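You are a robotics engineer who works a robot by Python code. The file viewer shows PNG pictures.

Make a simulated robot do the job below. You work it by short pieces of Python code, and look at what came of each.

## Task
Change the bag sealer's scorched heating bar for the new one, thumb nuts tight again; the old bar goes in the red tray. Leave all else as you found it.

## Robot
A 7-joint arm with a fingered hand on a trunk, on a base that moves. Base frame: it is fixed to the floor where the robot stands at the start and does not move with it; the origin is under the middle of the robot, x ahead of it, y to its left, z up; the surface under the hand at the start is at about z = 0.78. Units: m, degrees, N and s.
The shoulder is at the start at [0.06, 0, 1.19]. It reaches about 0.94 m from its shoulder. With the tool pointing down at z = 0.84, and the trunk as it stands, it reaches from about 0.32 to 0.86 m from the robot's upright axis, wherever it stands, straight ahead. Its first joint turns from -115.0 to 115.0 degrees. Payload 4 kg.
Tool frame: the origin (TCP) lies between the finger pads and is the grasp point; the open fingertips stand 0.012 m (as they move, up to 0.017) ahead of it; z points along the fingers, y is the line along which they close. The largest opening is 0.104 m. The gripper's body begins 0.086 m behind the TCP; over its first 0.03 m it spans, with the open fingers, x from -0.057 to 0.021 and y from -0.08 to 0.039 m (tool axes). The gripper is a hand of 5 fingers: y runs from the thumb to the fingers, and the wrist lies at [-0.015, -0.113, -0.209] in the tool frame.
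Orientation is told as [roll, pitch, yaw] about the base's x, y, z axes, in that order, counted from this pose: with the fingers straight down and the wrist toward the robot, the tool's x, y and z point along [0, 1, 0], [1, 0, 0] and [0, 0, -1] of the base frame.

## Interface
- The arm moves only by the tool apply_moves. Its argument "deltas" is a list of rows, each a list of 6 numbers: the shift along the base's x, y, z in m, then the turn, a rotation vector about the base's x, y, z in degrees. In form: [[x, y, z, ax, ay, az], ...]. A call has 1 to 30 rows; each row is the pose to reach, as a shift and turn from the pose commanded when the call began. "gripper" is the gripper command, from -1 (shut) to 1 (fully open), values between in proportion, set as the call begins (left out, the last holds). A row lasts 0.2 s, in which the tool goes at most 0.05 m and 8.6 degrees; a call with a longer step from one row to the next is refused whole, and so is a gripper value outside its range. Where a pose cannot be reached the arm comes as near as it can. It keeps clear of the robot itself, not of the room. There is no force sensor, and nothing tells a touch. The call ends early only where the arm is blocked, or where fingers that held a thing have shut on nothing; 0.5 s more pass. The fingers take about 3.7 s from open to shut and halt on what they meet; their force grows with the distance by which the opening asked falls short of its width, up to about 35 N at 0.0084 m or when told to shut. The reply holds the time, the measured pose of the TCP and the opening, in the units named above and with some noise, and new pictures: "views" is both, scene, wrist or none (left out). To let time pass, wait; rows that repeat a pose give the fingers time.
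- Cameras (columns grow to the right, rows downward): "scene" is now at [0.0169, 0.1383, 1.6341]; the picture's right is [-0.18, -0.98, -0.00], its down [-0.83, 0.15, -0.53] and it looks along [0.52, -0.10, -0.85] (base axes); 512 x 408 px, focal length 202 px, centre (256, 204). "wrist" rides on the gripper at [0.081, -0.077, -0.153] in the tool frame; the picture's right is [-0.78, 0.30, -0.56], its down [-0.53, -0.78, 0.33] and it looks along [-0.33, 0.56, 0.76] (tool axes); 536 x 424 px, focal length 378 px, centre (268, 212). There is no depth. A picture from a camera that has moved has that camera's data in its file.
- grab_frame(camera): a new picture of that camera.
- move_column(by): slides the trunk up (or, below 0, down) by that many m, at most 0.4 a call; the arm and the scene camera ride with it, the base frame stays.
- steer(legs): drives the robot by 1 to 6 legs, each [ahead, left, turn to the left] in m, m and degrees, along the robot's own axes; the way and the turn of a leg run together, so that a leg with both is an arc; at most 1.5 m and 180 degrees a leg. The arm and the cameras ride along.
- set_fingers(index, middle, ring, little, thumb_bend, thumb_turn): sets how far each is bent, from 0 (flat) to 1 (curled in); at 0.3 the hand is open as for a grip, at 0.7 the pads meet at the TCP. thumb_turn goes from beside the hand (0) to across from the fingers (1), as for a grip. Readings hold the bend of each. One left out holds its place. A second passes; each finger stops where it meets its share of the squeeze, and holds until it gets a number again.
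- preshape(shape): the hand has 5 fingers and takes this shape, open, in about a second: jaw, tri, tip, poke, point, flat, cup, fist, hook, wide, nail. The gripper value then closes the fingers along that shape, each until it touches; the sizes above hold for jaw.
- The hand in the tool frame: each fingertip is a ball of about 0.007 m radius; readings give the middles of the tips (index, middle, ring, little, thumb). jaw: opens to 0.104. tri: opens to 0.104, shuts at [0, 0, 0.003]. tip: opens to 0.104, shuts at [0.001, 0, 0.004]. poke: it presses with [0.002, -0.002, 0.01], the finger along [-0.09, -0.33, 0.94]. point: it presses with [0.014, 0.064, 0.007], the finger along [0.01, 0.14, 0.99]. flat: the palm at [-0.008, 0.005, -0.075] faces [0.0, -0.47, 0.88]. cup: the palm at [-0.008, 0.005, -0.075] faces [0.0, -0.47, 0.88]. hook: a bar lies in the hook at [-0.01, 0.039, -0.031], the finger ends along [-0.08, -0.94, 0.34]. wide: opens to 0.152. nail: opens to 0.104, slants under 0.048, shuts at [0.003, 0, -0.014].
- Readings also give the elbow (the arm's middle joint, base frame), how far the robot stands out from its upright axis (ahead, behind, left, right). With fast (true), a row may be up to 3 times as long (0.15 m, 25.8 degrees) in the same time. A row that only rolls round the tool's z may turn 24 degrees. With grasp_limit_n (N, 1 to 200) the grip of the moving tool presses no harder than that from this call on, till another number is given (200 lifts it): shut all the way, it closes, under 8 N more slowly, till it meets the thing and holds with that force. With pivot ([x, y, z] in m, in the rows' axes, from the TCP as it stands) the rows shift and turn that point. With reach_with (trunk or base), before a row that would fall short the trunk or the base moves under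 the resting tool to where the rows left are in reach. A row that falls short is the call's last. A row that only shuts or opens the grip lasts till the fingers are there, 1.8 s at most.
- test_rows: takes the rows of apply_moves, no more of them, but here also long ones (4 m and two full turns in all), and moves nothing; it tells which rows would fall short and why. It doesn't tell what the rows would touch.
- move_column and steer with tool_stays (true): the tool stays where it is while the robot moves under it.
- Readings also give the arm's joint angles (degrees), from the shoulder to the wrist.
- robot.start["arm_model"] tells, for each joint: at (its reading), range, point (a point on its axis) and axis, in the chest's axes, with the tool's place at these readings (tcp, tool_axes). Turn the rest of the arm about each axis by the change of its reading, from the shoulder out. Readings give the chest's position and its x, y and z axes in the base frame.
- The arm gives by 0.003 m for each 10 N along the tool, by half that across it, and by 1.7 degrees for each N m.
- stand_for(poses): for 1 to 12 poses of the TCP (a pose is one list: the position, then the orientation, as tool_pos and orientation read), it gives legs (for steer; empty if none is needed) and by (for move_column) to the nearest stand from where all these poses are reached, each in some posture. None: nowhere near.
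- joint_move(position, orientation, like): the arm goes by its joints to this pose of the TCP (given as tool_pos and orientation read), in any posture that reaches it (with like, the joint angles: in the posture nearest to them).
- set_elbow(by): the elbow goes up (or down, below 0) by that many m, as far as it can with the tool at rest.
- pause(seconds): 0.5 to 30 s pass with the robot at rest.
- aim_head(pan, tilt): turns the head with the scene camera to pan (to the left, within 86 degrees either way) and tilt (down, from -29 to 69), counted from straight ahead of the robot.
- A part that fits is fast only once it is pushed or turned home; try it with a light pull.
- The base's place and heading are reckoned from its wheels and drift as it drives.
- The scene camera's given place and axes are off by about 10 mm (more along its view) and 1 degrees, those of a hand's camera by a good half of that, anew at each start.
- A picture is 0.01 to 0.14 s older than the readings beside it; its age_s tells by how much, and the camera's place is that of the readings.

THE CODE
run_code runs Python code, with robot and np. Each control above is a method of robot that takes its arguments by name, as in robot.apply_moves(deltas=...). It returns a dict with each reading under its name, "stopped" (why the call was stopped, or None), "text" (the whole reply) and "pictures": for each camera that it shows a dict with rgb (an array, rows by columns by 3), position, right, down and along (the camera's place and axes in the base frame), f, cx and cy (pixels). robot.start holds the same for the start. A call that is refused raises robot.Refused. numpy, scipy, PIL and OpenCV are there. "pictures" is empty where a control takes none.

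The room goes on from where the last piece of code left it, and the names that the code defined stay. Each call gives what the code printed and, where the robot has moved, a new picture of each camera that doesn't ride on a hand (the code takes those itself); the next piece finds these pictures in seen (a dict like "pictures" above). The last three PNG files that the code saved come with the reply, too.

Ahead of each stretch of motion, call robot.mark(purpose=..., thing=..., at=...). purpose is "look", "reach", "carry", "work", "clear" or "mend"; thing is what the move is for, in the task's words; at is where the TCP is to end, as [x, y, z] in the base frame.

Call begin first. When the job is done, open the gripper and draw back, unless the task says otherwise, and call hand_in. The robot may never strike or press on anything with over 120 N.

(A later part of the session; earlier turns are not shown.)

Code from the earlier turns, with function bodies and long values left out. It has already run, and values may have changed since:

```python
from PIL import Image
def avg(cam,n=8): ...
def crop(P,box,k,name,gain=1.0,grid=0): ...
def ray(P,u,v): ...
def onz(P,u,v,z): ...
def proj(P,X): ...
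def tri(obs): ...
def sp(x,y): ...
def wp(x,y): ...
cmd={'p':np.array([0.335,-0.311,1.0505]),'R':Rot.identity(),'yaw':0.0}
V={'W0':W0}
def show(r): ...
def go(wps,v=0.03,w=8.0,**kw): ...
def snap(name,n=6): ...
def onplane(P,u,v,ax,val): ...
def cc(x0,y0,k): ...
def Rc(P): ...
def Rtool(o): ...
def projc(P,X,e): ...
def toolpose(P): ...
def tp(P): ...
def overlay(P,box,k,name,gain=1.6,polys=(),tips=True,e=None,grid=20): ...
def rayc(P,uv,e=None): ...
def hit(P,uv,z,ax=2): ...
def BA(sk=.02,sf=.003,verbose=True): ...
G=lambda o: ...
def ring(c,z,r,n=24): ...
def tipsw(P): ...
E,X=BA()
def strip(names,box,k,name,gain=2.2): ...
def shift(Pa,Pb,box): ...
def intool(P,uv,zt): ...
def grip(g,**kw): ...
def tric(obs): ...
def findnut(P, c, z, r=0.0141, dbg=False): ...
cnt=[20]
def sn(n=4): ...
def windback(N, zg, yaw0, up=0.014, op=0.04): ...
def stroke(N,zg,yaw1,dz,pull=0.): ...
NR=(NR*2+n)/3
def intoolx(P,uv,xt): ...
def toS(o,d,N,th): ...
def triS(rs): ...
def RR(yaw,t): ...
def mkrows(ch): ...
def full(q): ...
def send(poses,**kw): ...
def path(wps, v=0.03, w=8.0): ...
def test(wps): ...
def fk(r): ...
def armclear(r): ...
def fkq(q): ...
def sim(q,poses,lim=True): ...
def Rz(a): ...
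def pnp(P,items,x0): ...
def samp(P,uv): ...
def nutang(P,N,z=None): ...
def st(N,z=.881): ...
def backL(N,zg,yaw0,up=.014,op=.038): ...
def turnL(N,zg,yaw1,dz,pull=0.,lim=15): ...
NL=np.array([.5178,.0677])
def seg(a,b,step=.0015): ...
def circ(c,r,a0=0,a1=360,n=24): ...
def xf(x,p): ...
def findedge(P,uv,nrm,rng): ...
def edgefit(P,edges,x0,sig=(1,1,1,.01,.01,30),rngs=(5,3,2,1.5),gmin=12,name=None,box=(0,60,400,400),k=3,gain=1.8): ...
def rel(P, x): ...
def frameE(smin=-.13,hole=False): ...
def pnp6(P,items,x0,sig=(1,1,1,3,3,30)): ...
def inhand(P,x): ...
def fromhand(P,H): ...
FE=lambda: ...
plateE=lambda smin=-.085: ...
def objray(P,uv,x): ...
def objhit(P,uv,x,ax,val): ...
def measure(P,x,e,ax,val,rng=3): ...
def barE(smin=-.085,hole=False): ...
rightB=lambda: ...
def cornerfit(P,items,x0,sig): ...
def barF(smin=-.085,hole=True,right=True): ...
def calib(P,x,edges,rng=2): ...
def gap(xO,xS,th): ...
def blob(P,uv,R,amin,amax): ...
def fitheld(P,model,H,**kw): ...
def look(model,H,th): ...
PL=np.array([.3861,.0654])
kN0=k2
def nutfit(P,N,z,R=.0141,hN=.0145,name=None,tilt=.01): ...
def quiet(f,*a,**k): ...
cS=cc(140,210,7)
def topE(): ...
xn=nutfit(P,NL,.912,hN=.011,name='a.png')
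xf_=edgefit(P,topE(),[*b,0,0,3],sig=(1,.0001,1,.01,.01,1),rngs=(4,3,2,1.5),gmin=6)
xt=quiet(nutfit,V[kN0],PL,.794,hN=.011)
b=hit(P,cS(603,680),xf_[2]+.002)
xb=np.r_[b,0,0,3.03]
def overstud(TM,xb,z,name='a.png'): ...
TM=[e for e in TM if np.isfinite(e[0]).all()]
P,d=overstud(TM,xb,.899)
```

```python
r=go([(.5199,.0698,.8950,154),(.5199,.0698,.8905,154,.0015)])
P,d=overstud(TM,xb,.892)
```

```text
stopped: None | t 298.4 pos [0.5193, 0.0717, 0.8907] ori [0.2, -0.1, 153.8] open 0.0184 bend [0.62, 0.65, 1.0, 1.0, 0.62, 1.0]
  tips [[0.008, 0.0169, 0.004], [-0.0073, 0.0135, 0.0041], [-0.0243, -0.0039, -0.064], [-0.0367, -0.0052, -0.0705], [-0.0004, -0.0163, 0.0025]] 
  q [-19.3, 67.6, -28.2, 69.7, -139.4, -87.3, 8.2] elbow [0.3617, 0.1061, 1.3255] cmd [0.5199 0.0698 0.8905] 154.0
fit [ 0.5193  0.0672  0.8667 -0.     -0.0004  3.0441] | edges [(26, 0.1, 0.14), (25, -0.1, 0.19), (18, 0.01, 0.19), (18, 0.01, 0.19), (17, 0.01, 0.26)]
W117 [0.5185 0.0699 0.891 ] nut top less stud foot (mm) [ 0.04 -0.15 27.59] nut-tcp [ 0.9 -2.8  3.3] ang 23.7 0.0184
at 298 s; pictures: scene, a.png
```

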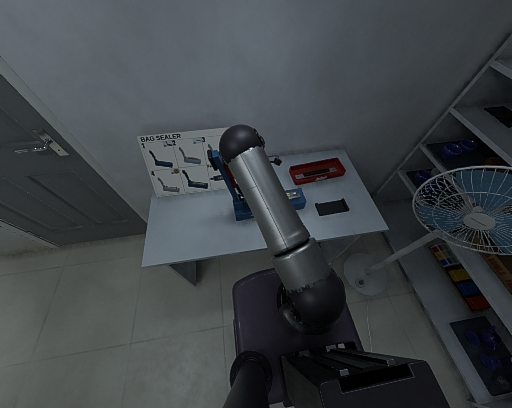

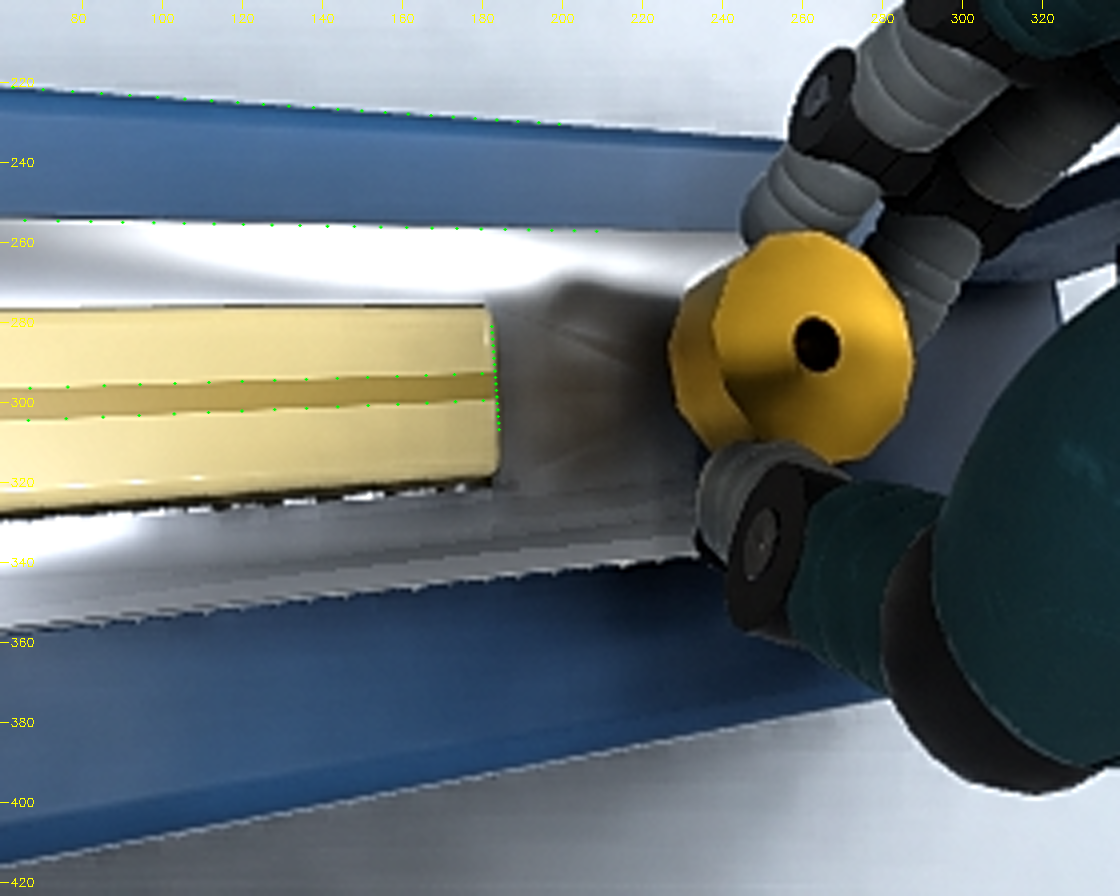

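```python
import inspect
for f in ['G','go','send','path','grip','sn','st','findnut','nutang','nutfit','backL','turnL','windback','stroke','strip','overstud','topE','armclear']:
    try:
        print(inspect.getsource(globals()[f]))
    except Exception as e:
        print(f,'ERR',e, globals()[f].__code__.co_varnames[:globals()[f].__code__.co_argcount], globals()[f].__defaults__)
print(cmd)
```

```text
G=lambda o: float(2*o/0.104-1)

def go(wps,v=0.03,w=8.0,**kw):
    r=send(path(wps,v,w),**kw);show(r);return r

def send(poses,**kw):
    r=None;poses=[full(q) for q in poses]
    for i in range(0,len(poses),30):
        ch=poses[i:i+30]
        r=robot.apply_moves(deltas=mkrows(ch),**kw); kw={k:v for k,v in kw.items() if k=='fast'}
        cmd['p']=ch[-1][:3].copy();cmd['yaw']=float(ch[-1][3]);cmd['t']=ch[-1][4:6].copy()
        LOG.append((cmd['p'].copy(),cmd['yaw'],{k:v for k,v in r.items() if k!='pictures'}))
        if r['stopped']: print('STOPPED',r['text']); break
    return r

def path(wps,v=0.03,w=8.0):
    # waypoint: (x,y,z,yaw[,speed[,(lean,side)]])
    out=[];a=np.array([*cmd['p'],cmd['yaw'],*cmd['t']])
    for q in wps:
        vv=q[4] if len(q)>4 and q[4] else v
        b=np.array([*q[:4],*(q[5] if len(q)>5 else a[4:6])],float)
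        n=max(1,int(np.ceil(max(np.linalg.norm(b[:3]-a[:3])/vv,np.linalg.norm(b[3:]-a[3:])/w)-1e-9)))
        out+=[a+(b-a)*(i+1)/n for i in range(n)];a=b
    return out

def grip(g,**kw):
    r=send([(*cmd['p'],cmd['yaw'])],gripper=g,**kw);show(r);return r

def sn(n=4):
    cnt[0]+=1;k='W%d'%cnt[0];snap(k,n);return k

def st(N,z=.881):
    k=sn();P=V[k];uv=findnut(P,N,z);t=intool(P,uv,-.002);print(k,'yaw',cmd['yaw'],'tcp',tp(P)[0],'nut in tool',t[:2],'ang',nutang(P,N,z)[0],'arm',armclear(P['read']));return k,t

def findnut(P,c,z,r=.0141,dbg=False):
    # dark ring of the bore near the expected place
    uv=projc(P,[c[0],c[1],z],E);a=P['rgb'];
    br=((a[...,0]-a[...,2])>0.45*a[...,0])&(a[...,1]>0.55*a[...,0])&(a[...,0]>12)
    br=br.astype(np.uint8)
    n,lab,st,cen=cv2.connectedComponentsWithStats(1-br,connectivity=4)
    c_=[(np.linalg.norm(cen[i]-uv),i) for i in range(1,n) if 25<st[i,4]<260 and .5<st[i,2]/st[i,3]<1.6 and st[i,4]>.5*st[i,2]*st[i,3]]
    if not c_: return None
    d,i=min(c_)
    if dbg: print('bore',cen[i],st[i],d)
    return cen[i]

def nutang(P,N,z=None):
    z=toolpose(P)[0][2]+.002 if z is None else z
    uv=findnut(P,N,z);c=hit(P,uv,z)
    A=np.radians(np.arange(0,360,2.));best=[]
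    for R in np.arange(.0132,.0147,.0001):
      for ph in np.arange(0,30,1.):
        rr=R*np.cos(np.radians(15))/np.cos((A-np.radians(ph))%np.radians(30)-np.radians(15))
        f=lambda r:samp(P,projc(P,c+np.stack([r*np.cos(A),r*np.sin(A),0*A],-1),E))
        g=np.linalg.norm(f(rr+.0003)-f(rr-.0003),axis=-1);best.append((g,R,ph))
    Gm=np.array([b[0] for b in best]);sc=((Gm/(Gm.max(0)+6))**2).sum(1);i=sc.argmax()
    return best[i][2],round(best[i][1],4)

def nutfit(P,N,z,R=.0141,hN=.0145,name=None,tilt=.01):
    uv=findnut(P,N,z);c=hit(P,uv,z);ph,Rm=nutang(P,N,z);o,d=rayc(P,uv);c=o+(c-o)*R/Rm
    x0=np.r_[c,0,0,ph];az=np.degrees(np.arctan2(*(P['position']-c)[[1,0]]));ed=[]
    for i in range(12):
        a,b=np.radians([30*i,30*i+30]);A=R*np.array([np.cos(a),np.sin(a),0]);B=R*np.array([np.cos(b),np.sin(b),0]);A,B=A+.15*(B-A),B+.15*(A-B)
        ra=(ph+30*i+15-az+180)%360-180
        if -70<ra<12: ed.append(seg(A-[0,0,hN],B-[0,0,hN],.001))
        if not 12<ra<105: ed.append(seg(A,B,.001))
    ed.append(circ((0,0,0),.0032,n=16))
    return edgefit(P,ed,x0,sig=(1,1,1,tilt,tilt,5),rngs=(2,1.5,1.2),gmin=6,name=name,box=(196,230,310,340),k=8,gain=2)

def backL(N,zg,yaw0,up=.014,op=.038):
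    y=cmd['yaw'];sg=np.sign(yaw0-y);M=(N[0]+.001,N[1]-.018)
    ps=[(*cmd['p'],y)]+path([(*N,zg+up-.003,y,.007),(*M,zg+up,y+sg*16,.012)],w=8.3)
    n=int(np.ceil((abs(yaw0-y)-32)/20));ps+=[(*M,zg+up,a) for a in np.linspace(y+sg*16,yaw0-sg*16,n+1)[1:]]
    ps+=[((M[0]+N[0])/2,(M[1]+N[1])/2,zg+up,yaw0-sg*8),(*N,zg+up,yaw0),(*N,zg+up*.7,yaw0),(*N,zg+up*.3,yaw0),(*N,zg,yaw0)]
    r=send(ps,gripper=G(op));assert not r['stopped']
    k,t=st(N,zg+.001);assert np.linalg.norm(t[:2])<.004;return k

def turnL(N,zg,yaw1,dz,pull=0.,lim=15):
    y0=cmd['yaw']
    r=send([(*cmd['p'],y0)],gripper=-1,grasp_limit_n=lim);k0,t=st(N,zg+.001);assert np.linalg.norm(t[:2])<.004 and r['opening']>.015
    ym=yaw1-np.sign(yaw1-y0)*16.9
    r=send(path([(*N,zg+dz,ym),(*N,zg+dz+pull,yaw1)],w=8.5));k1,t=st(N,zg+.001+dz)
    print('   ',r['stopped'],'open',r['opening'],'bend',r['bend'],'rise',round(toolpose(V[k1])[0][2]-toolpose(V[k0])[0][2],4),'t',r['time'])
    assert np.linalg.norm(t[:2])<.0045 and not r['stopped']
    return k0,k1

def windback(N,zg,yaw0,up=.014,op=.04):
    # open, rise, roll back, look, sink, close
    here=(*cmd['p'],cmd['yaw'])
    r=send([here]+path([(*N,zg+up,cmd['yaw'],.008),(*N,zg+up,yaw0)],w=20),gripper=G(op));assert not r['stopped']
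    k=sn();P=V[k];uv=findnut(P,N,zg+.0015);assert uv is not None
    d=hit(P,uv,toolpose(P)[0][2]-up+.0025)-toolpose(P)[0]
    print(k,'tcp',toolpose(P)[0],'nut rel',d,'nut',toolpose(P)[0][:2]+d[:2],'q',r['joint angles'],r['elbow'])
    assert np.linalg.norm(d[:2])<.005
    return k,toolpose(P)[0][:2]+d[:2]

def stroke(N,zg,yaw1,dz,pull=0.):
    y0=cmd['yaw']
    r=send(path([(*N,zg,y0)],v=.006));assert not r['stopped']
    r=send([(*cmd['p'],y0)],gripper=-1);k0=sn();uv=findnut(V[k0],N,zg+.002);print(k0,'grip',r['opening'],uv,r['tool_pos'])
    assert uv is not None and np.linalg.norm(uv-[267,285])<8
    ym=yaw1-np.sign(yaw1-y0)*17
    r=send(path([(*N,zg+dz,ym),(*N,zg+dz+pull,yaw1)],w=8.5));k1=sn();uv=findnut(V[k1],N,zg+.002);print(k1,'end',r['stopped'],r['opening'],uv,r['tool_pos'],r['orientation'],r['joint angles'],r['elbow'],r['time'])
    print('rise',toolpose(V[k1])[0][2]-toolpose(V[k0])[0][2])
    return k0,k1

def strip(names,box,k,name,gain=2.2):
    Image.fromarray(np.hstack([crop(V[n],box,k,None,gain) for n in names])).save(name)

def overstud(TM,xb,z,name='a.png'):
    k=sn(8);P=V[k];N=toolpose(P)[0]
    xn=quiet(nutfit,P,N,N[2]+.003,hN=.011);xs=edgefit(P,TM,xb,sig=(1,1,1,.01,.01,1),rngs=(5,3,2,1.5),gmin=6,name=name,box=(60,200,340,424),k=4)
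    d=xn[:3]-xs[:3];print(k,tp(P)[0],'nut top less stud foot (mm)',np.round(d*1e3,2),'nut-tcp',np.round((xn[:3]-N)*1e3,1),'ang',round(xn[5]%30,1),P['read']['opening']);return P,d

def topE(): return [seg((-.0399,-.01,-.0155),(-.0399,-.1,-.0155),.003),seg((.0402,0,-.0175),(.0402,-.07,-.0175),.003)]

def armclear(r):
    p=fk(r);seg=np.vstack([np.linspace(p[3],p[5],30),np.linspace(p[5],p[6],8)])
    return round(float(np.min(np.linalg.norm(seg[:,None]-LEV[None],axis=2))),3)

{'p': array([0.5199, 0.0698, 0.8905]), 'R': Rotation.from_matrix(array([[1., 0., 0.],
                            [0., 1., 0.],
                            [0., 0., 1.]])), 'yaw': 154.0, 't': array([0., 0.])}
at 298 s; pictures: none, as the robot has not moved
```

```python
k=sn(8);P=V[k];print(k,tp(P),P['read']['opening'],P['read']['bend'])
print([ (n,np.round(globals()[n],4)) for n in ['xb','xf','xF','xs','NL','NR'] if n in globals()])
Image.fromarray(crop(P,(0,0,536,424),2,None,1.5)).save('a.png')
strip([k],(196,200,330,380),5,'b.png',2)
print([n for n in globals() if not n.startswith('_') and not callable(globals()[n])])
```

```text
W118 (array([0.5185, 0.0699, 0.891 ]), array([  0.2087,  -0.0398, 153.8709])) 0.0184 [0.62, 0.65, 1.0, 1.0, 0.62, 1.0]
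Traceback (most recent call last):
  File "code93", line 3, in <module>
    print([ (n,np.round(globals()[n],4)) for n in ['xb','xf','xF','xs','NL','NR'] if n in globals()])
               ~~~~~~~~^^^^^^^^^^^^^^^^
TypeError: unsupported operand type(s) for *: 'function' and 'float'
at 298 s; pictures: none, as the robot has not moved
```

```python
Image.fromarray(crop(P,(0,0,536,424),2,None,1.5)).save('a.png')
strip([k],(196,200,330,380),5,'b.png',2)
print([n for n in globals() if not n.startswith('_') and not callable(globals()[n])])
print(xb,NL,NR)
```

```text
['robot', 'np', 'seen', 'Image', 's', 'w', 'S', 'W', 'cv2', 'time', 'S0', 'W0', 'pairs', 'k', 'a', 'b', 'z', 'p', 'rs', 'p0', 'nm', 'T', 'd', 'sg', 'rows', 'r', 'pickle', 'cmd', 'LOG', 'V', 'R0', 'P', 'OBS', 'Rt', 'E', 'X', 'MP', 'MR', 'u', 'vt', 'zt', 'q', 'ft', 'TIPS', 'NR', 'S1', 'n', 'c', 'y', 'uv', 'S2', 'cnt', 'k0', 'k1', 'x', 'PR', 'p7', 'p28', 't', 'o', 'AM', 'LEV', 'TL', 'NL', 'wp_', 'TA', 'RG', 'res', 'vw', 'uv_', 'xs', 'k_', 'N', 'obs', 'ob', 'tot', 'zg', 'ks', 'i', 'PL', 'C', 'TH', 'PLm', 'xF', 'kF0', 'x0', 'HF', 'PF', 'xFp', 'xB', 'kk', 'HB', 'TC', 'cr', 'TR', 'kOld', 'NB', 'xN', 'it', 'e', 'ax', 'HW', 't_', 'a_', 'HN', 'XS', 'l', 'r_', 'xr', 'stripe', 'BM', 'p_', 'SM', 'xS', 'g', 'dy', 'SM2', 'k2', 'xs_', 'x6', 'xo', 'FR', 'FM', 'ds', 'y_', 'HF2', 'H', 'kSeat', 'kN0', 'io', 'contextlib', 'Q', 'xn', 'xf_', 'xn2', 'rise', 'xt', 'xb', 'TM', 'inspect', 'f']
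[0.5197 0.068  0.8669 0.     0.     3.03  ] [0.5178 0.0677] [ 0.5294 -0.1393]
at 298 s; pictures: a.png, b.png
```

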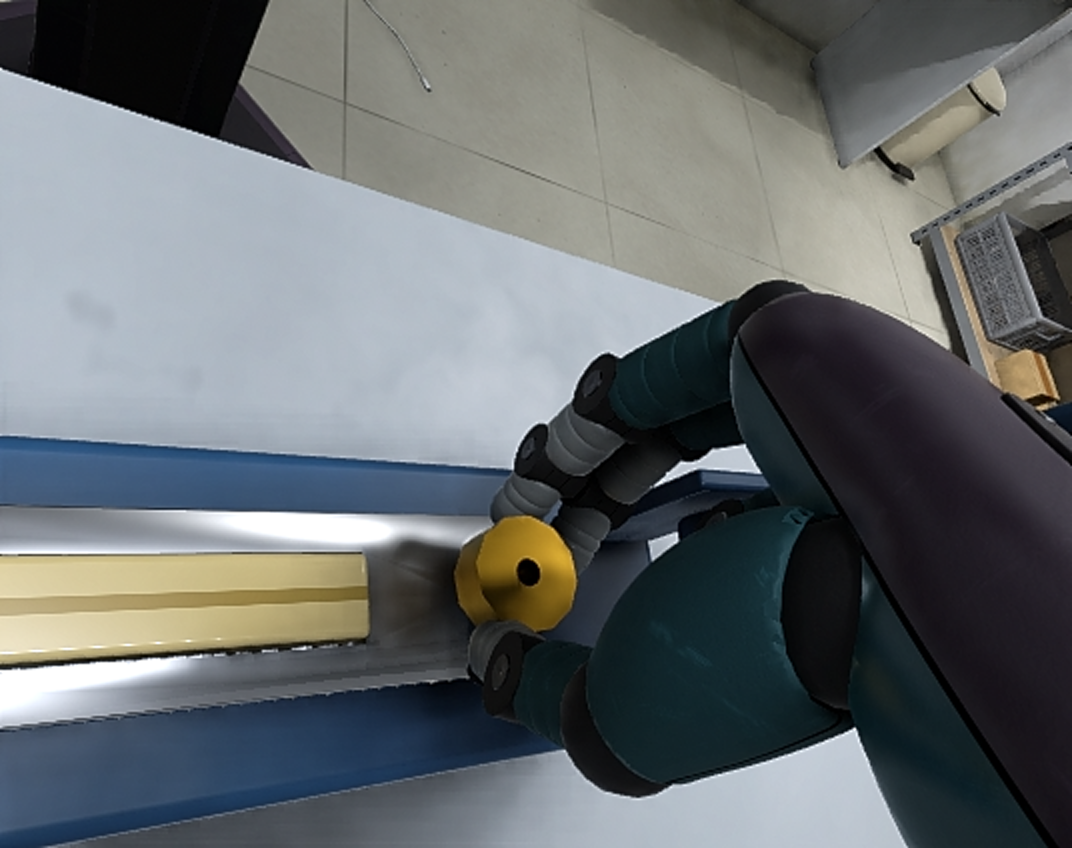

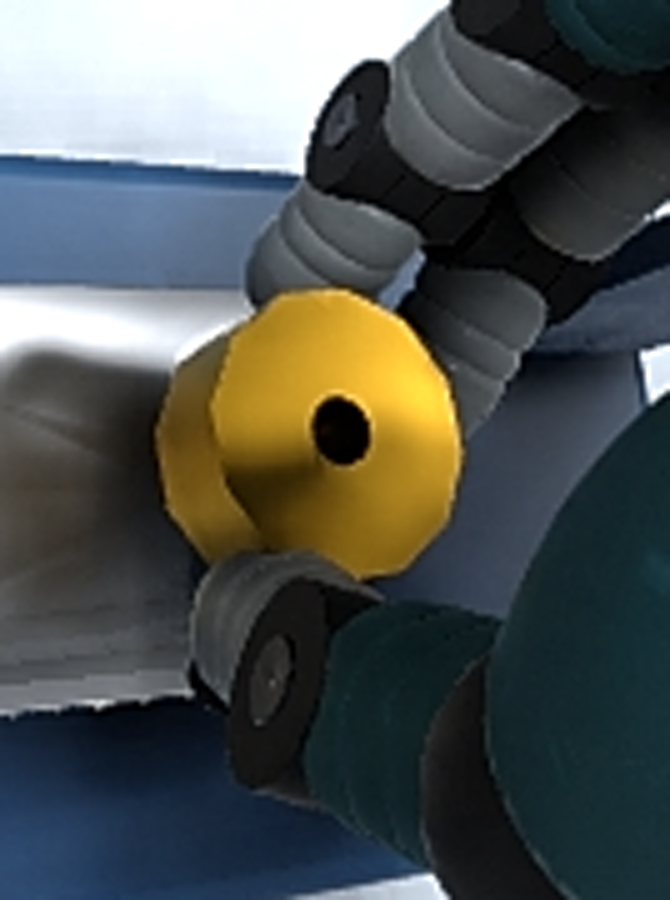

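```python
robot.mark(purpose="carry",thing="left thumb nut",at=[0.5199,0.0698,0.882])
r=go([(0.5199,0.0698,0.882,154,.003)])
P,d=overstud(TM,xb,.882)
strip(['W118','W%d'%cnt[0]],(196,200,330,380),4,'b.png',2)
```

```text
stopped: None | t 299.4 pos [0.5215, 0.0714, 0.8818] ori [0.2, -0.1, 153.9] open 0.0184 bend [0.63, 0.65, 1.0, 1.0, 0.62, 1.0]
  tips [[0.008, 0.0169, 0.004], [-0.0073, 0.0135, 0.0041], [-0.0243, -0.0039, -0.064], [-0.0367, -0.0052, -0.0705], [0.0004, -0.0183, 0.0029]] 
  q [-19.1, 68.7, -28.0, 69.3, -139.1, -86.8, 8.0] elbow [0.3675, 0.1066, 1.3192] cmd [0.5199 0.0698 0.882 ] 154.0
fit [ 0.5194  0.0675  0.8677 -0.     -0.0007  3.0105] | edges [(26, 0.15, 0.14), (25, -0.1, 0.28), (18, 0.1, 0.18), (18, 0.05, 0.21), (17, -0.0, 0.31)]
W119 [0.5187 0.0705 0.8834] nut top less stud foot (mm) [ 0.49  0.41 18.96] nut-tcp [ 1.2 -2.6  3.3] ang 22.4 0.0184
at 299 s; pictures: scene, a.png, b.png
```

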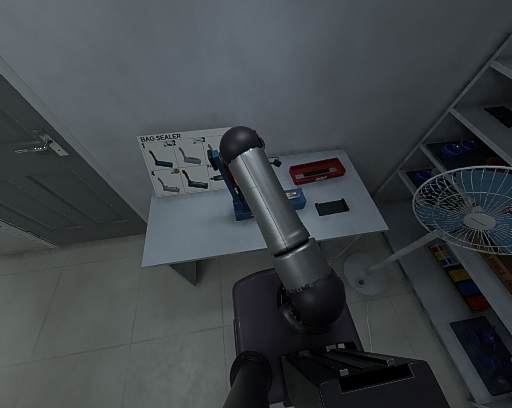

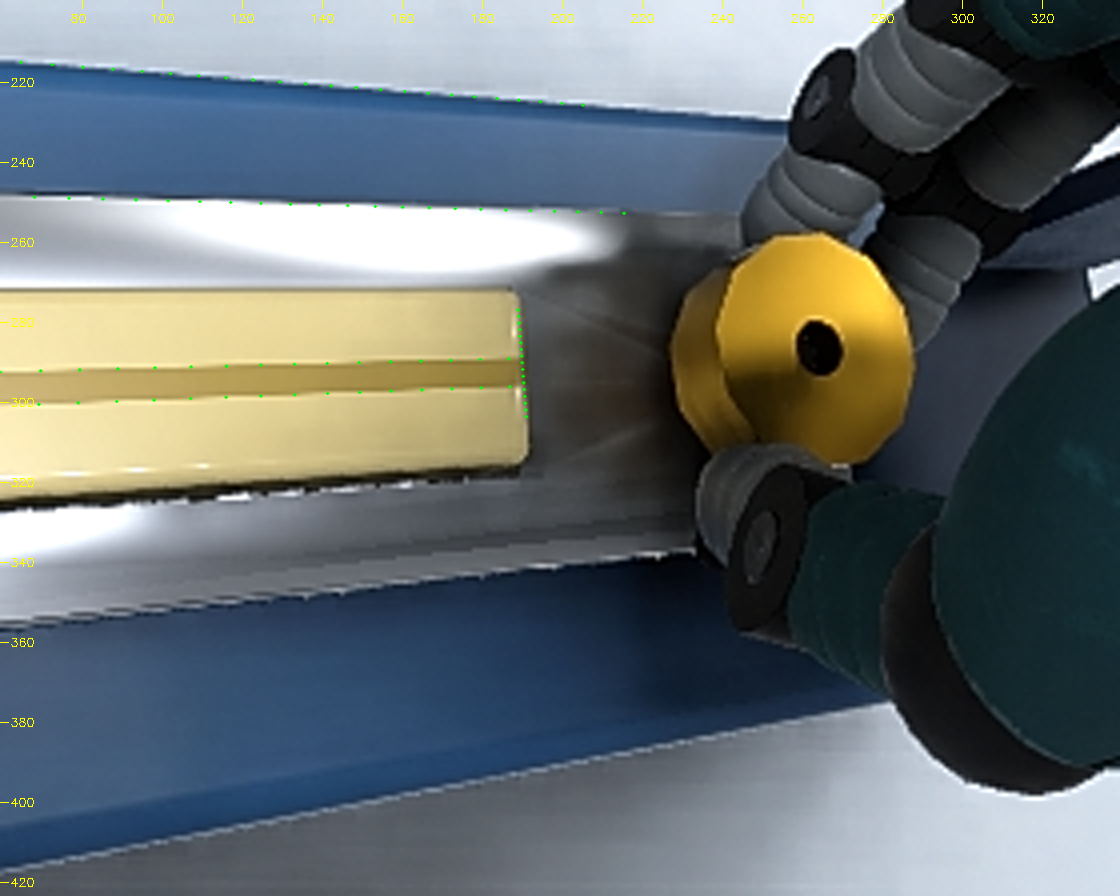

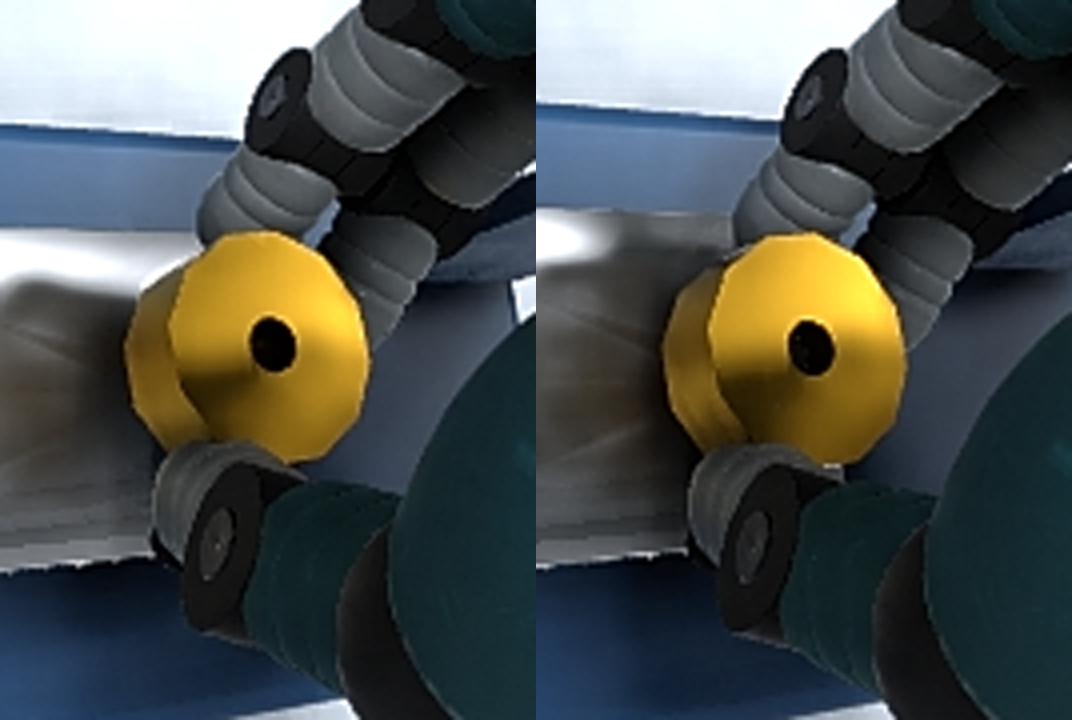

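```python
robot.mark(purpose="work",thing="left thumb nut",at=[0.5194,0.0656,0.8802])
def rz(a,v):
    a=np.radians(a);return np.array([np.cos(a)*v[0]-np.sin(a)*v[1],np.sin(a)*v[0]+np.cos(a)*v[1]])
ps=[]
for y in np.linspace(154,-8,21):
    s_=(1-np.cos(np.pi*(154-y)/162))/2
    stud=np.array([.5206,.0669])*(1-s_)+np.array([.5175,.0678])*s_
    ps.append((*(stud-rz(y-154,(.0011,-.0027))),.8806-.0004*(154-y)/162,y))
r=send(ps);show(r)
k,t=st(cmd['p'][:2],.883)
P=V[k];N=toolpose(P)[0];xn=quiet(nutfit,P,N,N[2]+.003,hN=.011);print(xn,(xn[:3]-N)*1e3)
strip(['W119',k],(196,200,330,380),4,'b.png',2)
Image.fromarray(crop(P,(0,0,536,424),2,None,1.5)).save('a.png')
```

```text
stopped: None | t 304.1 pos [0.5196, 0.0662, 0.8806] ori [0.1, 0.0, -8.0] open 0.0182 bend [0.64, 0.65, 1.0, 1.0, 0.62, 1.0]
  tips [[0.0078, 0.0163, 0.0025], [-0.0086, 0.0123, 0.003], [-0.0243, -0.0039, -0.064], [-0.0367, -0.0052, -0.0705], [0.0004, -0.0183, 0.0029]] 
  q [-37.6, 52.8, -30.5, 117.4, -14.4, -19.6, 48.1] elbow [0.2828, 0.1713, 1.4022] cmd [0.5194 0.0656 0.8802] -8.0
W120 yaw -8.0 tcp [0.5181 0.0678 0.8808] nut in tool [-0.001  -0.0032] ang 26.0 arm 0.094
[ 0.5158  0.0697  0.8845  0.0001 -0.     29.0388] [-2.3267  1.8887  3.6323]
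at 304 s; pictures: scene, b.png, a.png
```

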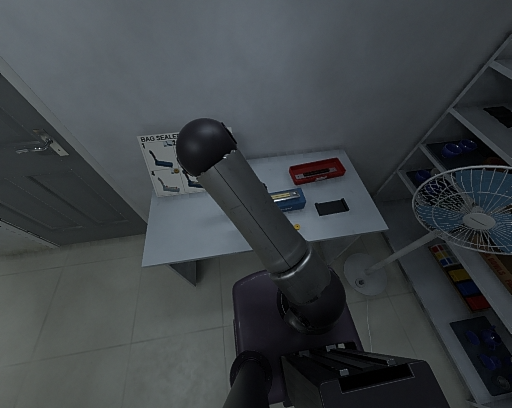

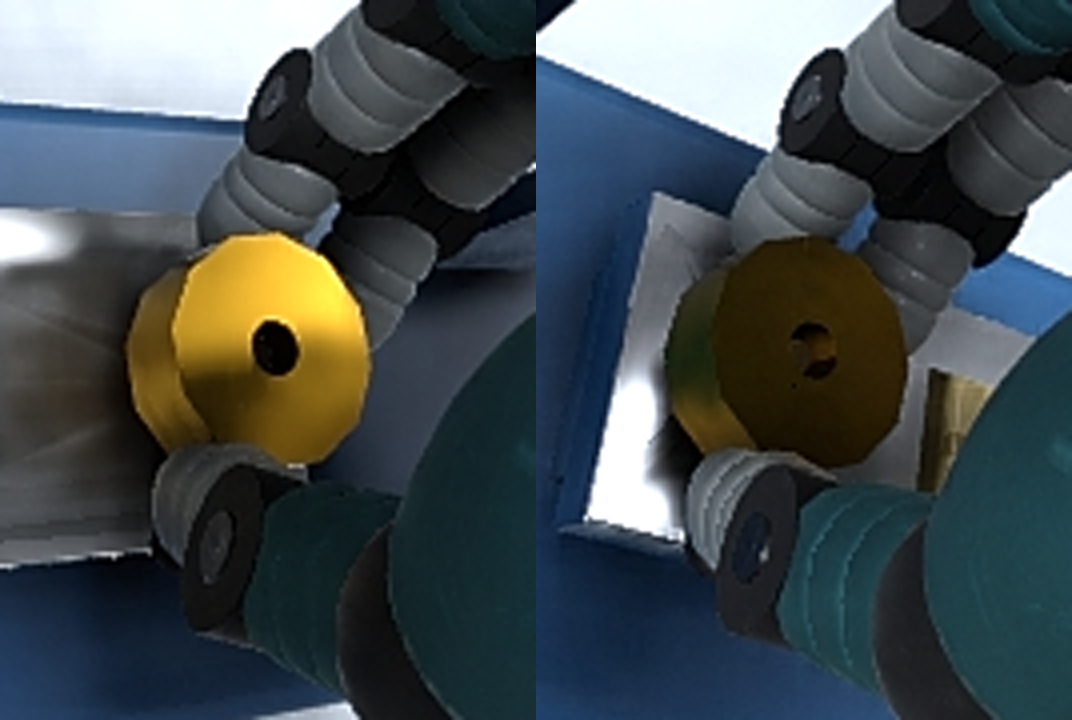

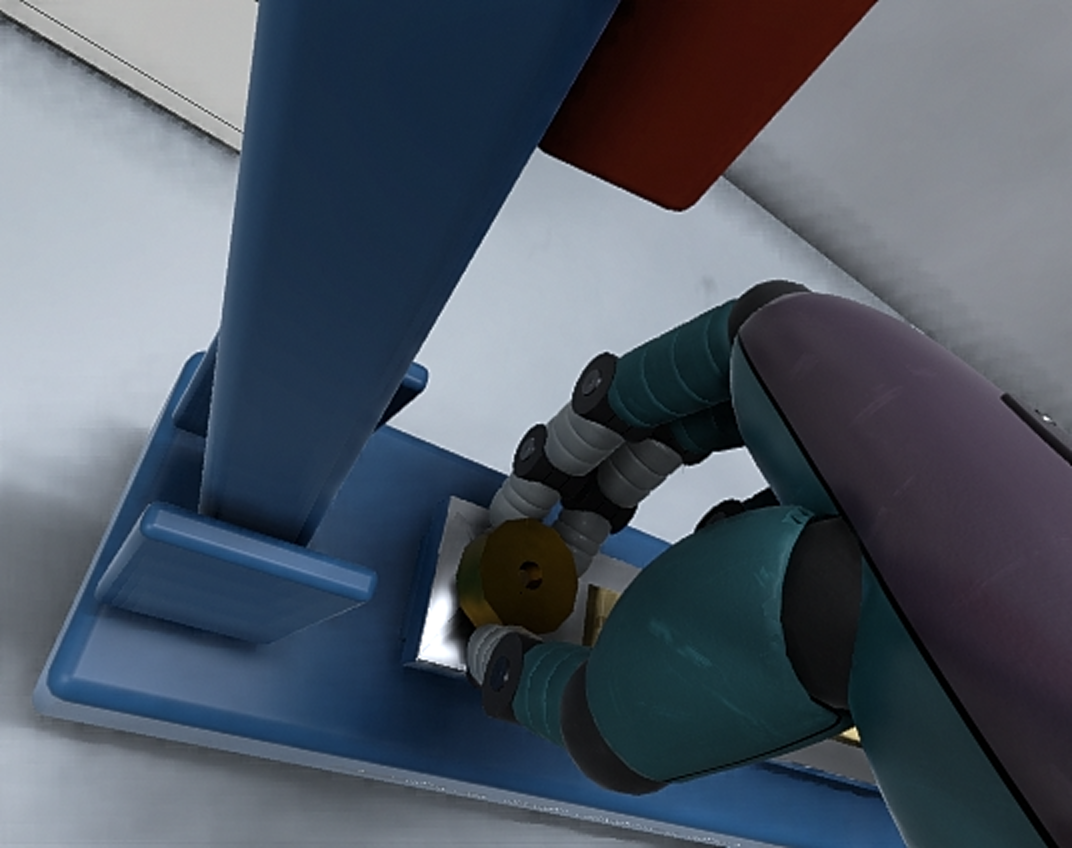

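```python
r=go([(0.5194,0.0656,0.8845,-8,.0025)])
k,t=st(cmd['p'][:2],.885)
P=V[k];N=toolpose(P)[0];xn=quiet(nutfit,P,N,N[2]+.003,hN=.011);print(xn,(xn[:3]-N)*1e3)
strip(['W120',k],(196,220,330,360),5,'b.png',3)
```

```text
stopped: None | t 304.9 pos [0.5194, 0.0666, 0.8826] ori [-0.1, 0.1, -8.0] open 0.0182 bend [0.63, 0.65, 1.0, 1.0, 0.62, 1.0]
  tips [[0.0078, 0.0163, 0.0025], [-0.0086, 0.0123, 0.003], [-0.0243, -0.0039, -0.064], [-0.0367, -0.0052, -0.0705], [0.0004, -0.0183, 0.0029]] 
  q [-37.6, 52.4, -30.5, 117.5, -14.6, -19.2, 48.0] elbow [0.2796, 0.1684, 1.4035] cmd [0.5194 0.0656 0.8845] -8.0
Traceback (most recent call last):
  File "code97", line 3, in <module>
    k,t=st(cmd['p'][:2],.885)
        ~~^^^^^^^^^^^^^^^^^^^
  File "code40", line 5, in st
    k=sn();P=V[k];uv=findnut(P,N,z);t=intool(P,uv,-.002);print(k,'yaw',cmd['yaw'],'tcp',tp(P)[0],'nut in tool',t[:2],'ang',nutang(P,N,z)[0],'arm',armclear(P['read']));return k,t
                                      ~~~~~~^^^^^^^^^^^^
  File "code15", line 12, in intool
    o,d=rayc(P,uv);p,R=toolpose(P);o=R.T@(o-p);d=R.T@d;return o+d*(zt-o[2])/d[2]
        ~~~~^^^^^^
  File "code9", line 26, in rayc
    xd=(np.array(uv)-[P['cx'],P['cy']])/P['f']/(1+e[7]);x=xd.copy()
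        ~~~~~~~~~~~~^~~~~~~~~~~~~~~~~~
TypeError: unsupported operand type(s) for -: 'NoneType' and 'float'
at 305 s; pictures: scene
```

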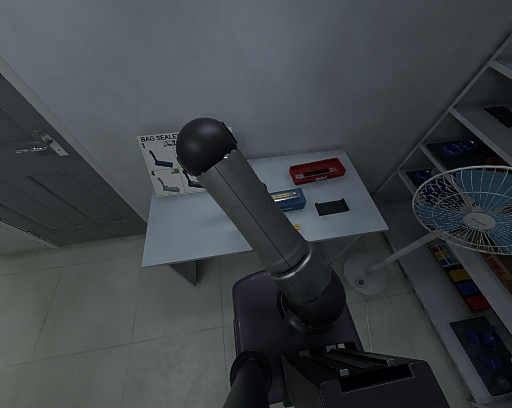

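```python
k='W%d'%cnt[0];print(k,tp(V[k]),tp(V['W120']))
strip(['W120',k],(196,220,330,360),5,'b.png',3)
strip(['W120',k],(245,265,290,310),14,'c.png',5)
a=V['W120']['rgb'].astype(float).mean(-1);b=V[k]['rgb'].astype(float).mean(-1)
Image.fromarray(np.clip(np.stack([a,b,b],-1)*1.5,0,255).astype(np.uint8)).resize((1072,848)).save('a.png')
```

```text
W121 (array([0.5186, 0.0655, 0.8822]), array([-0.0948,  0.1928, -7.9579])) (array([0.5181, 0.0678, 0.8808]), array([ 0.2064,  0.0645, -7.9961]))
at 305 s; pictures: b.png, c.png, a.png
```

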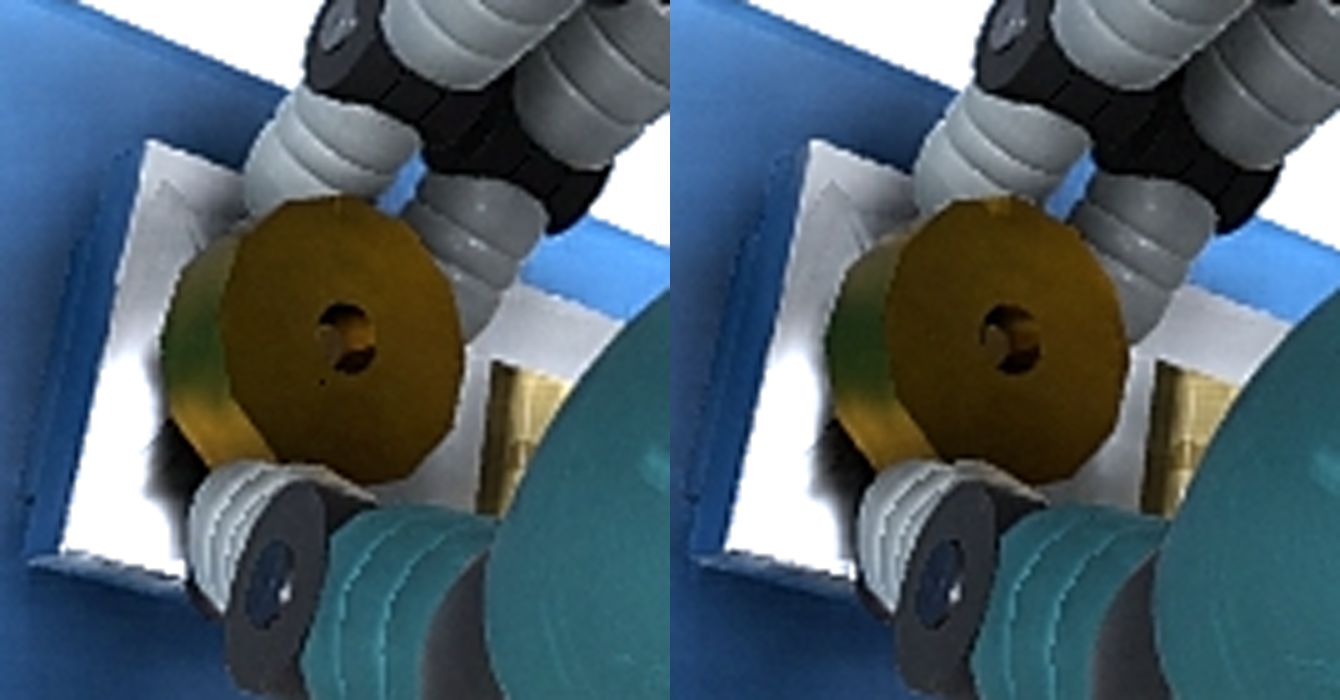

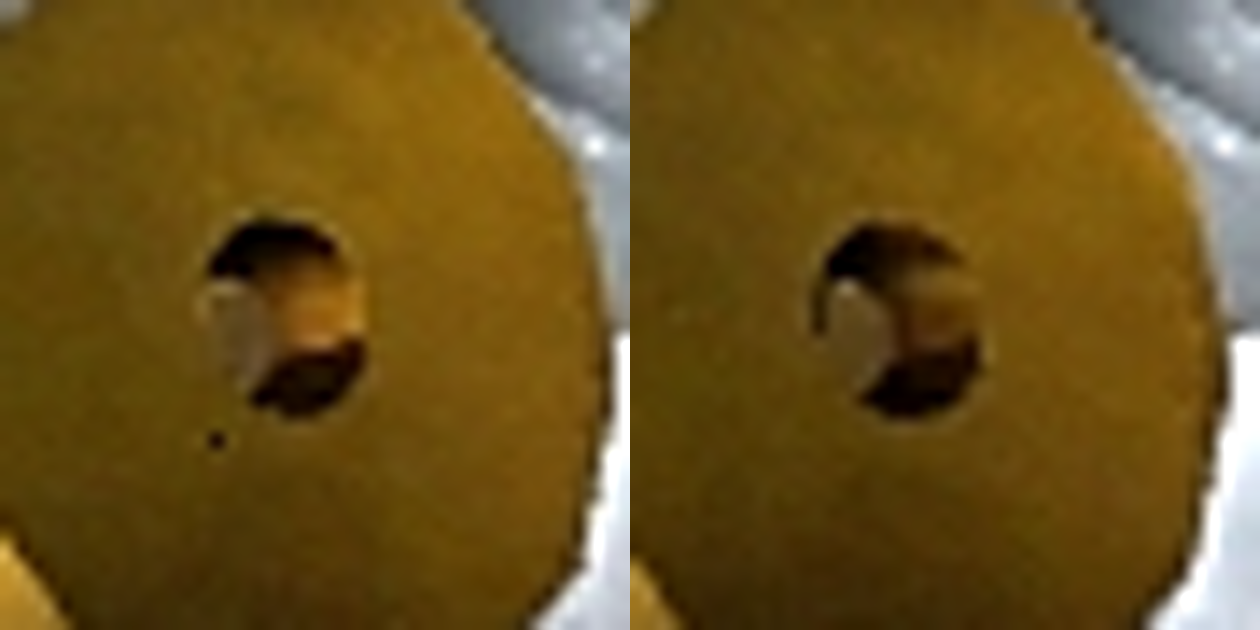

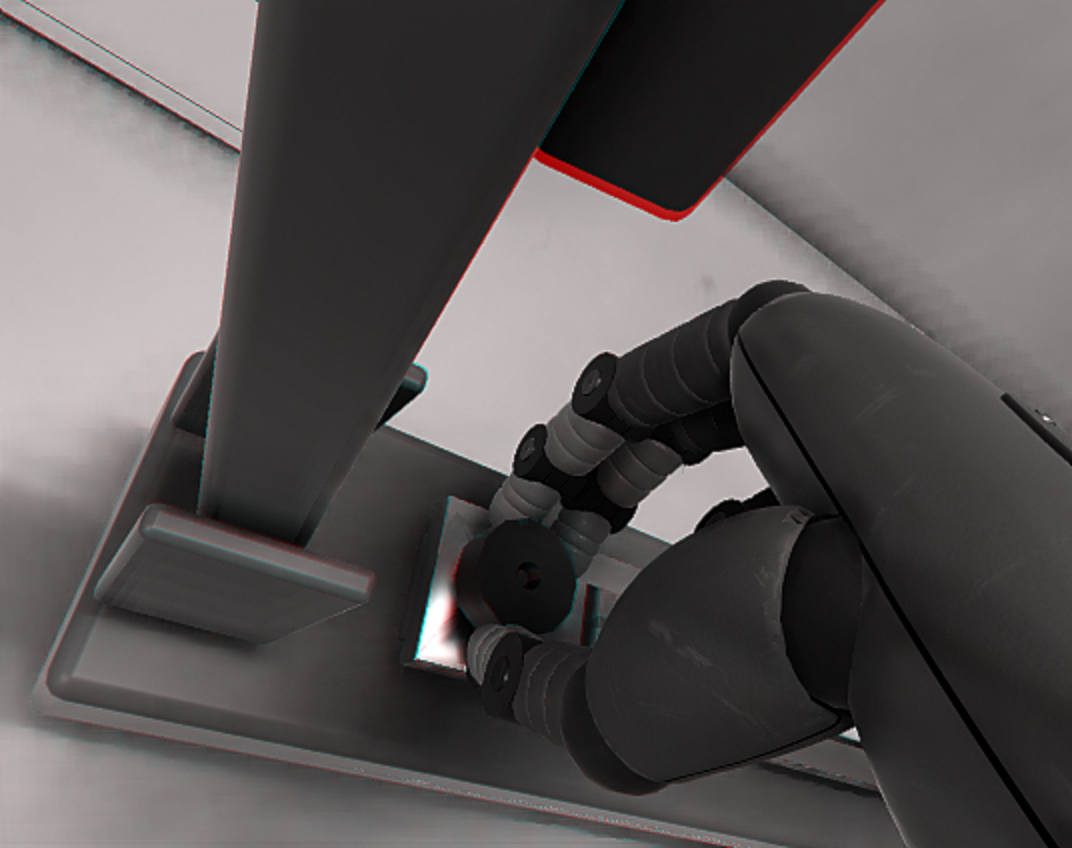

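```python
findnut_old=findnut
def findnut(P,c,z,r=.0139,dbg=False):
    a=P['rgb'].astype(np.float32)
    br=np.clip(((a[...,0]-a[...,2])/(a[...,0]+3)-.25)/.35,0,1).astype(np.float32)
    lum=np.log(a[...,0]+4).astype(np.float32)
    from scipy.ndimage import map_coordinates as mc
    az=np.arctan2(*(P['position']-[c[0],c[1],z])[[1,0]])
    A=np.radians(np.arange(0,360,10.));Af=az+np.radians(np.arange(100,262,6.))
    ring=lambda R,A:np.stack([R*np.cos(A),R*np.sin(A),0*A],-1)
    c0=np.array([c[0],c[1],z]);u0=projc(P,c0,E)
    f=lambda R,A:projc(P,c0+ring(R,A),E)-u0
    oi,oo,bi,bo=f(r-.0006,Af),f(r+.0006,Af),f(.0027,A),f(.0037,A)
    best=u0
    for rng,stp in((14,1),(1,.2)):
        g=np.arange(-rng,rng+1e-6,stp);U=best+np.stack(np.meshgrid(g,g),-1).reshape(-1,2)
        S_=lambda im,o:mc(im,[(U[:,None]+o)[...,1],(U[:,None]+o)[...,0]],order=1)
        sc=np.clip(S_(br,oi)-S_(br,oo),0,1).mean(1)+np.clip(S_(lum,bo)-S_(lum,bi),0,.7).mean(1)*S_(br,bo).mean(1)
        best=U[sc.argmax()]
    if dbg: print(best,sc.max())
    return best
for k in ['W4','W5','W33','W35','W118','W119','W120','W121']:
    P=V[k];N=toolpose(P)[0];print(k,np.round(N,4),findnut_old(P,N,.882),findnut(P,N,.882,dbg=False))
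```

```text
W4 [ 0.5155 -0.14    0.8875] [257.1818 289.7879] [255.9744 289.7812]
W5 [ 0.5139 -0.1381  0.8788] [267.307  284.5877] [266.4752 284.0196]
W33 [0.5101 0.0627 0.9011] [230.7159 278.0227] [230.6466 280.5735]
W35 [0.5186 0.0667 0.8927] [247.6061 293.0909] [247.4107 293.4632]
W118 [0.5185 0.0699 0.891 ] [263.7143 285.9375] [264.9257 285.1149]
W119 [0.5187 0.0705 0.8834] [264.1982 286.8829] [265.0237 285.6216]
W120 [0.5181 0.0678 0.8808] [266.8276 291.6207] [264.9006 287.0171]
W121 [0.5186 0.0655 0.8822] None [263.7544 287.3506]
at 305 s; pictures: none, as the robot has not moved
```

```python
NL=np.array([.5184,.0679]);zg=.8824;KS=[]
robot.mark(purpose="work",thing="left thumb nut",at=[*map(float,NL),0.881])
for i in range(2):
    backL(NL,zg,158,up=.015);k0,k1=turnL(NL,zg,-8,-.0004);KS+=[k0,k1];zg-=.0003
strip(KS,(216,230,316,340),3,'b.png',2.5)
```

```text
W122 yaw 158.0 tcp [0.5188 0.07   0.8829] nut in tool [-0.0009 -0.0017] ang 12.0 arm 0.095
W123 yaw 158.0 tcp [0.5187 0.0705 0.8826] nut in tool [-0.0009 -0.0014] ang 11.0 arm 0.095
W124 yaw -8.0 tcp [0.5183 0.0701 0.8819] nut in tool [-0.0027 -0.0017] ang 3.0 arm 0.091
    None open 0.0186 bend [0.65, 0.63, 1.0, 1.0, 0.61, 1.0] rise -0.0007 t 315.8
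W125 yaw 158.0 tcp [0.5179 0.0675 0.8828] nut in tool [-0.0022 -0.0026] ang 0.0 arm 0.097
W126 yaw 158.0 tcp [0.5179 0.067  0.8828] nut in tool [-0.0031 -0.0019] ang 3.0 arm 0.098
W127 yaw -8.0 tcp [0.5195 0.0726 0.8814] nut in tool [-0.0036 -0.0019] ang 8.0 arm 0.091
    None open 0.0189 bend [0.66, 0.62, 1.0, 1.0, 0.61, 1.0] rise -0.0014 t 327.1
at 327 s; pictures: scene, b.png
```

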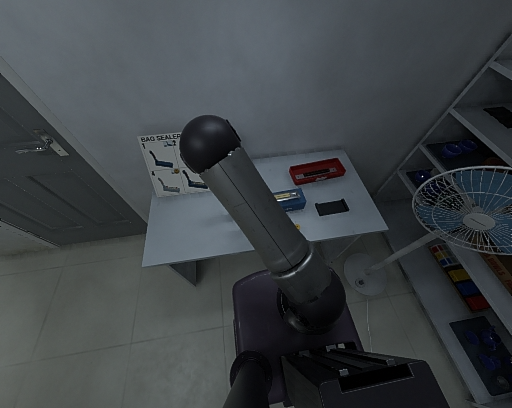

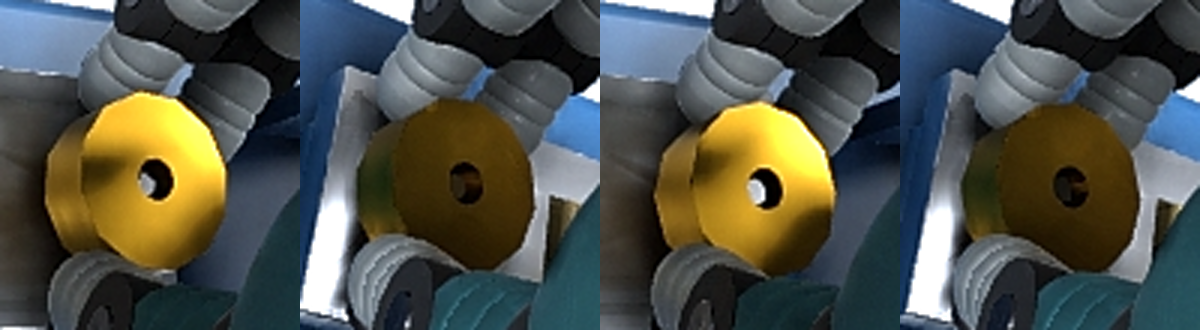

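```python
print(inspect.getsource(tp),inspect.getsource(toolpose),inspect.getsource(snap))
for k in ['W119','W122','W123','W125','W126']:
    P=V[k];N=toolpose(P)[0]
    xs_=quiet(edgefit,P,TM,xb,sig=(1,1,1,.01,.01,1),rngs=(5,3,2,1.5),gmin=6)
    xn=quiet(nutfit,P,N,N[2]+.001,hN=.011)
    print(k,np.round(N,4),P['read']['tool_pos'],'stud',np.round(xs_,4),'stud-tcp',np.round((xs_[:3]-N)*1e3,1),'nut-stud',np.round((xn[:3]-xs_[:3])*1e3,1))
for k in ['W120','W124','W127']:
    P=V[k];N=toolpose(P)[0];xn=quiet(nutfit,P,N,N[2]+.001,hN=.011)
    print(k,np.round(N,4),P['read']['tool_pos'],'nut-tcp',np.round((xn[:3]-N)*1e3,1))
Image.fromarray(np.hstack([crop(V[k],(0,0,536,424),1,None,1.5) for k in ['W120','W127']])).save('a.png')
```

```text
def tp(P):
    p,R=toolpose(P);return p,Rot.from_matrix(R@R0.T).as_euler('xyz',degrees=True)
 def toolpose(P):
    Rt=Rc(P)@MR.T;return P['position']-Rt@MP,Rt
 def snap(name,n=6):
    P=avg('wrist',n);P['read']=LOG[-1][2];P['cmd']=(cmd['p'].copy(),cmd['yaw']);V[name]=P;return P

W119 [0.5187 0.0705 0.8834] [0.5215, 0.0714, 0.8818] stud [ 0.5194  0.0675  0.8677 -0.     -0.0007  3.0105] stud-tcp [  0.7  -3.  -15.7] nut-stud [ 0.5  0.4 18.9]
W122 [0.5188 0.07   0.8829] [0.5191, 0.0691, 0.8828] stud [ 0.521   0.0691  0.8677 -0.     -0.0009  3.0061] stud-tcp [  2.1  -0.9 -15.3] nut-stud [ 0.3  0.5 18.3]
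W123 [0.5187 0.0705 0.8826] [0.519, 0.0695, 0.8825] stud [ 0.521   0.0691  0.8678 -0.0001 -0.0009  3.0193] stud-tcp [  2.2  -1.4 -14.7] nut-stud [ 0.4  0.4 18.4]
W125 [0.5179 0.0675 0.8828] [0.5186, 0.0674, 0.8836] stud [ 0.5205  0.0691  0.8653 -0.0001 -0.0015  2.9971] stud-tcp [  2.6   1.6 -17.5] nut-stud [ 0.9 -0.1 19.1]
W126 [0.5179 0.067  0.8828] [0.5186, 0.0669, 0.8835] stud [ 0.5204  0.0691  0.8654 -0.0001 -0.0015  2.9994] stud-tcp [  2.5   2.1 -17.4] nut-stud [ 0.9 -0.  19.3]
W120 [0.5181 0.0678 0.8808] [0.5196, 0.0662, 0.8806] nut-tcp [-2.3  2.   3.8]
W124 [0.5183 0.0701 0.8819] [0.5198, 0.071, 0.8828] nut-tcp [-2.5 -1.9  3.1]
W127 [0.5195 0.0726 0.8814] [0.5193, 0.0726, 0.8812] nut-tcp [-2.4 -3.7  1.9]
at 327 s; pictures: a.png
```

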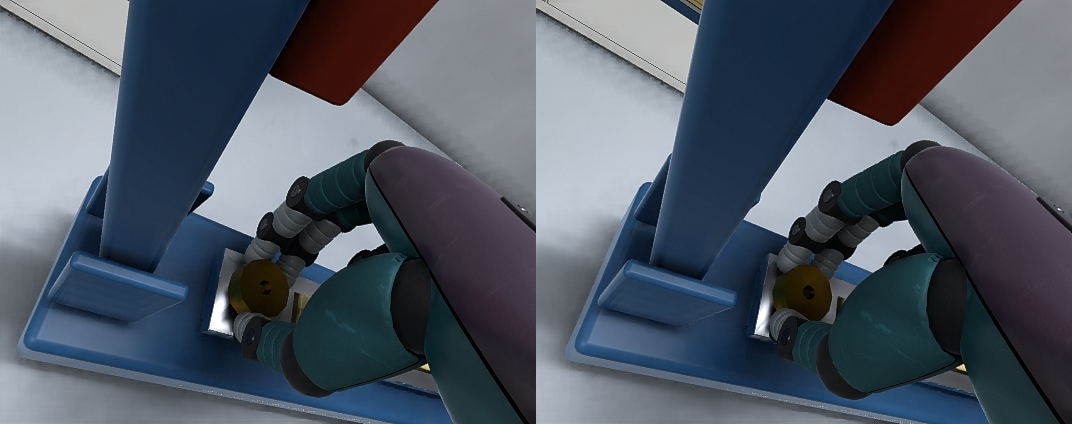

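```python
NL=np.array([.5187,.0691]);KS=[]
for i in range(3):
    backL(NL,zg,158,up=.015);k0,k1=turnL(NL,zg,-8,-.0004);KS+=[k0,k1];zg-=.0003
strip(KS,(226,235,306,335),3,'b.png',2.0)
strip(['W123','W126']+KS[::2],(250,270,290,310),7,'c.png',1.5)
```

```text
W128 yaw 158.0 tcp [0.5175 0.0698 0.881 ] nut in tool [-0.0006 -0.0023] ang 9.0 arm 0.092
W129 yaw 158.0 tcp [0.5175 0.0696 0.8806] nut in tool [-0.0012 -0.0016] ang 9.0 arm 0.092
W130 yaw -8.0 tcp [0.518  0.069  0.8802] nut in tool [-0.0003 -0.0016] ang 27.0 arm 0.092
    None open 0.0182 bend [0.63, 0.64, 1.0, 1.0, 0.62, 1.0] rise -0.0004 t 338.1
W131 yaw 158.0 tcp [0.5176 0.0692 0.8821] nut in tool [-0.     -0.0027] ang 27.0 arm 0.097
W132 yaw 158.0 tcp [0.5174 0.0691 0.8817] nut in tool [-0.0005 -0.0024] ang 25.0 arm 0.097
W133 yaw -8.0 tcp [0.5196 0.0716 0.8812] nut in tool [-0.0029 -0.0026] ang 17.0 arm 0.09
    None open 0.019 bend [0.65, 0.63, 1.0, 1.0, 0.61, 1.0] rise -0.0006 t 349.5
W134 yaw 158.0 tcp [0.5165 0.07   0.879 ] nut in tool [-0.0003 -0.0028] ang 14.0 arm 0.093
W135 yaw 158.0 tcp [0.5168 0.0699 0.8789] nut in tool [-0.0005 -0.0021] ang 15.0 arm 0.093
W136 yaw -8.0 tcp [0.5195 0.0695 0.8807] nut in tool [-0.0015 -0.0019] ang 4.0 arm 0.09
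    None open 0.0151 bend [0.63, 0.63, 1.0, 1.0, 0.63, 1.0] rise 0.0019 t 360.4
at 360 s; pictures: scene, b.png, c.png
```

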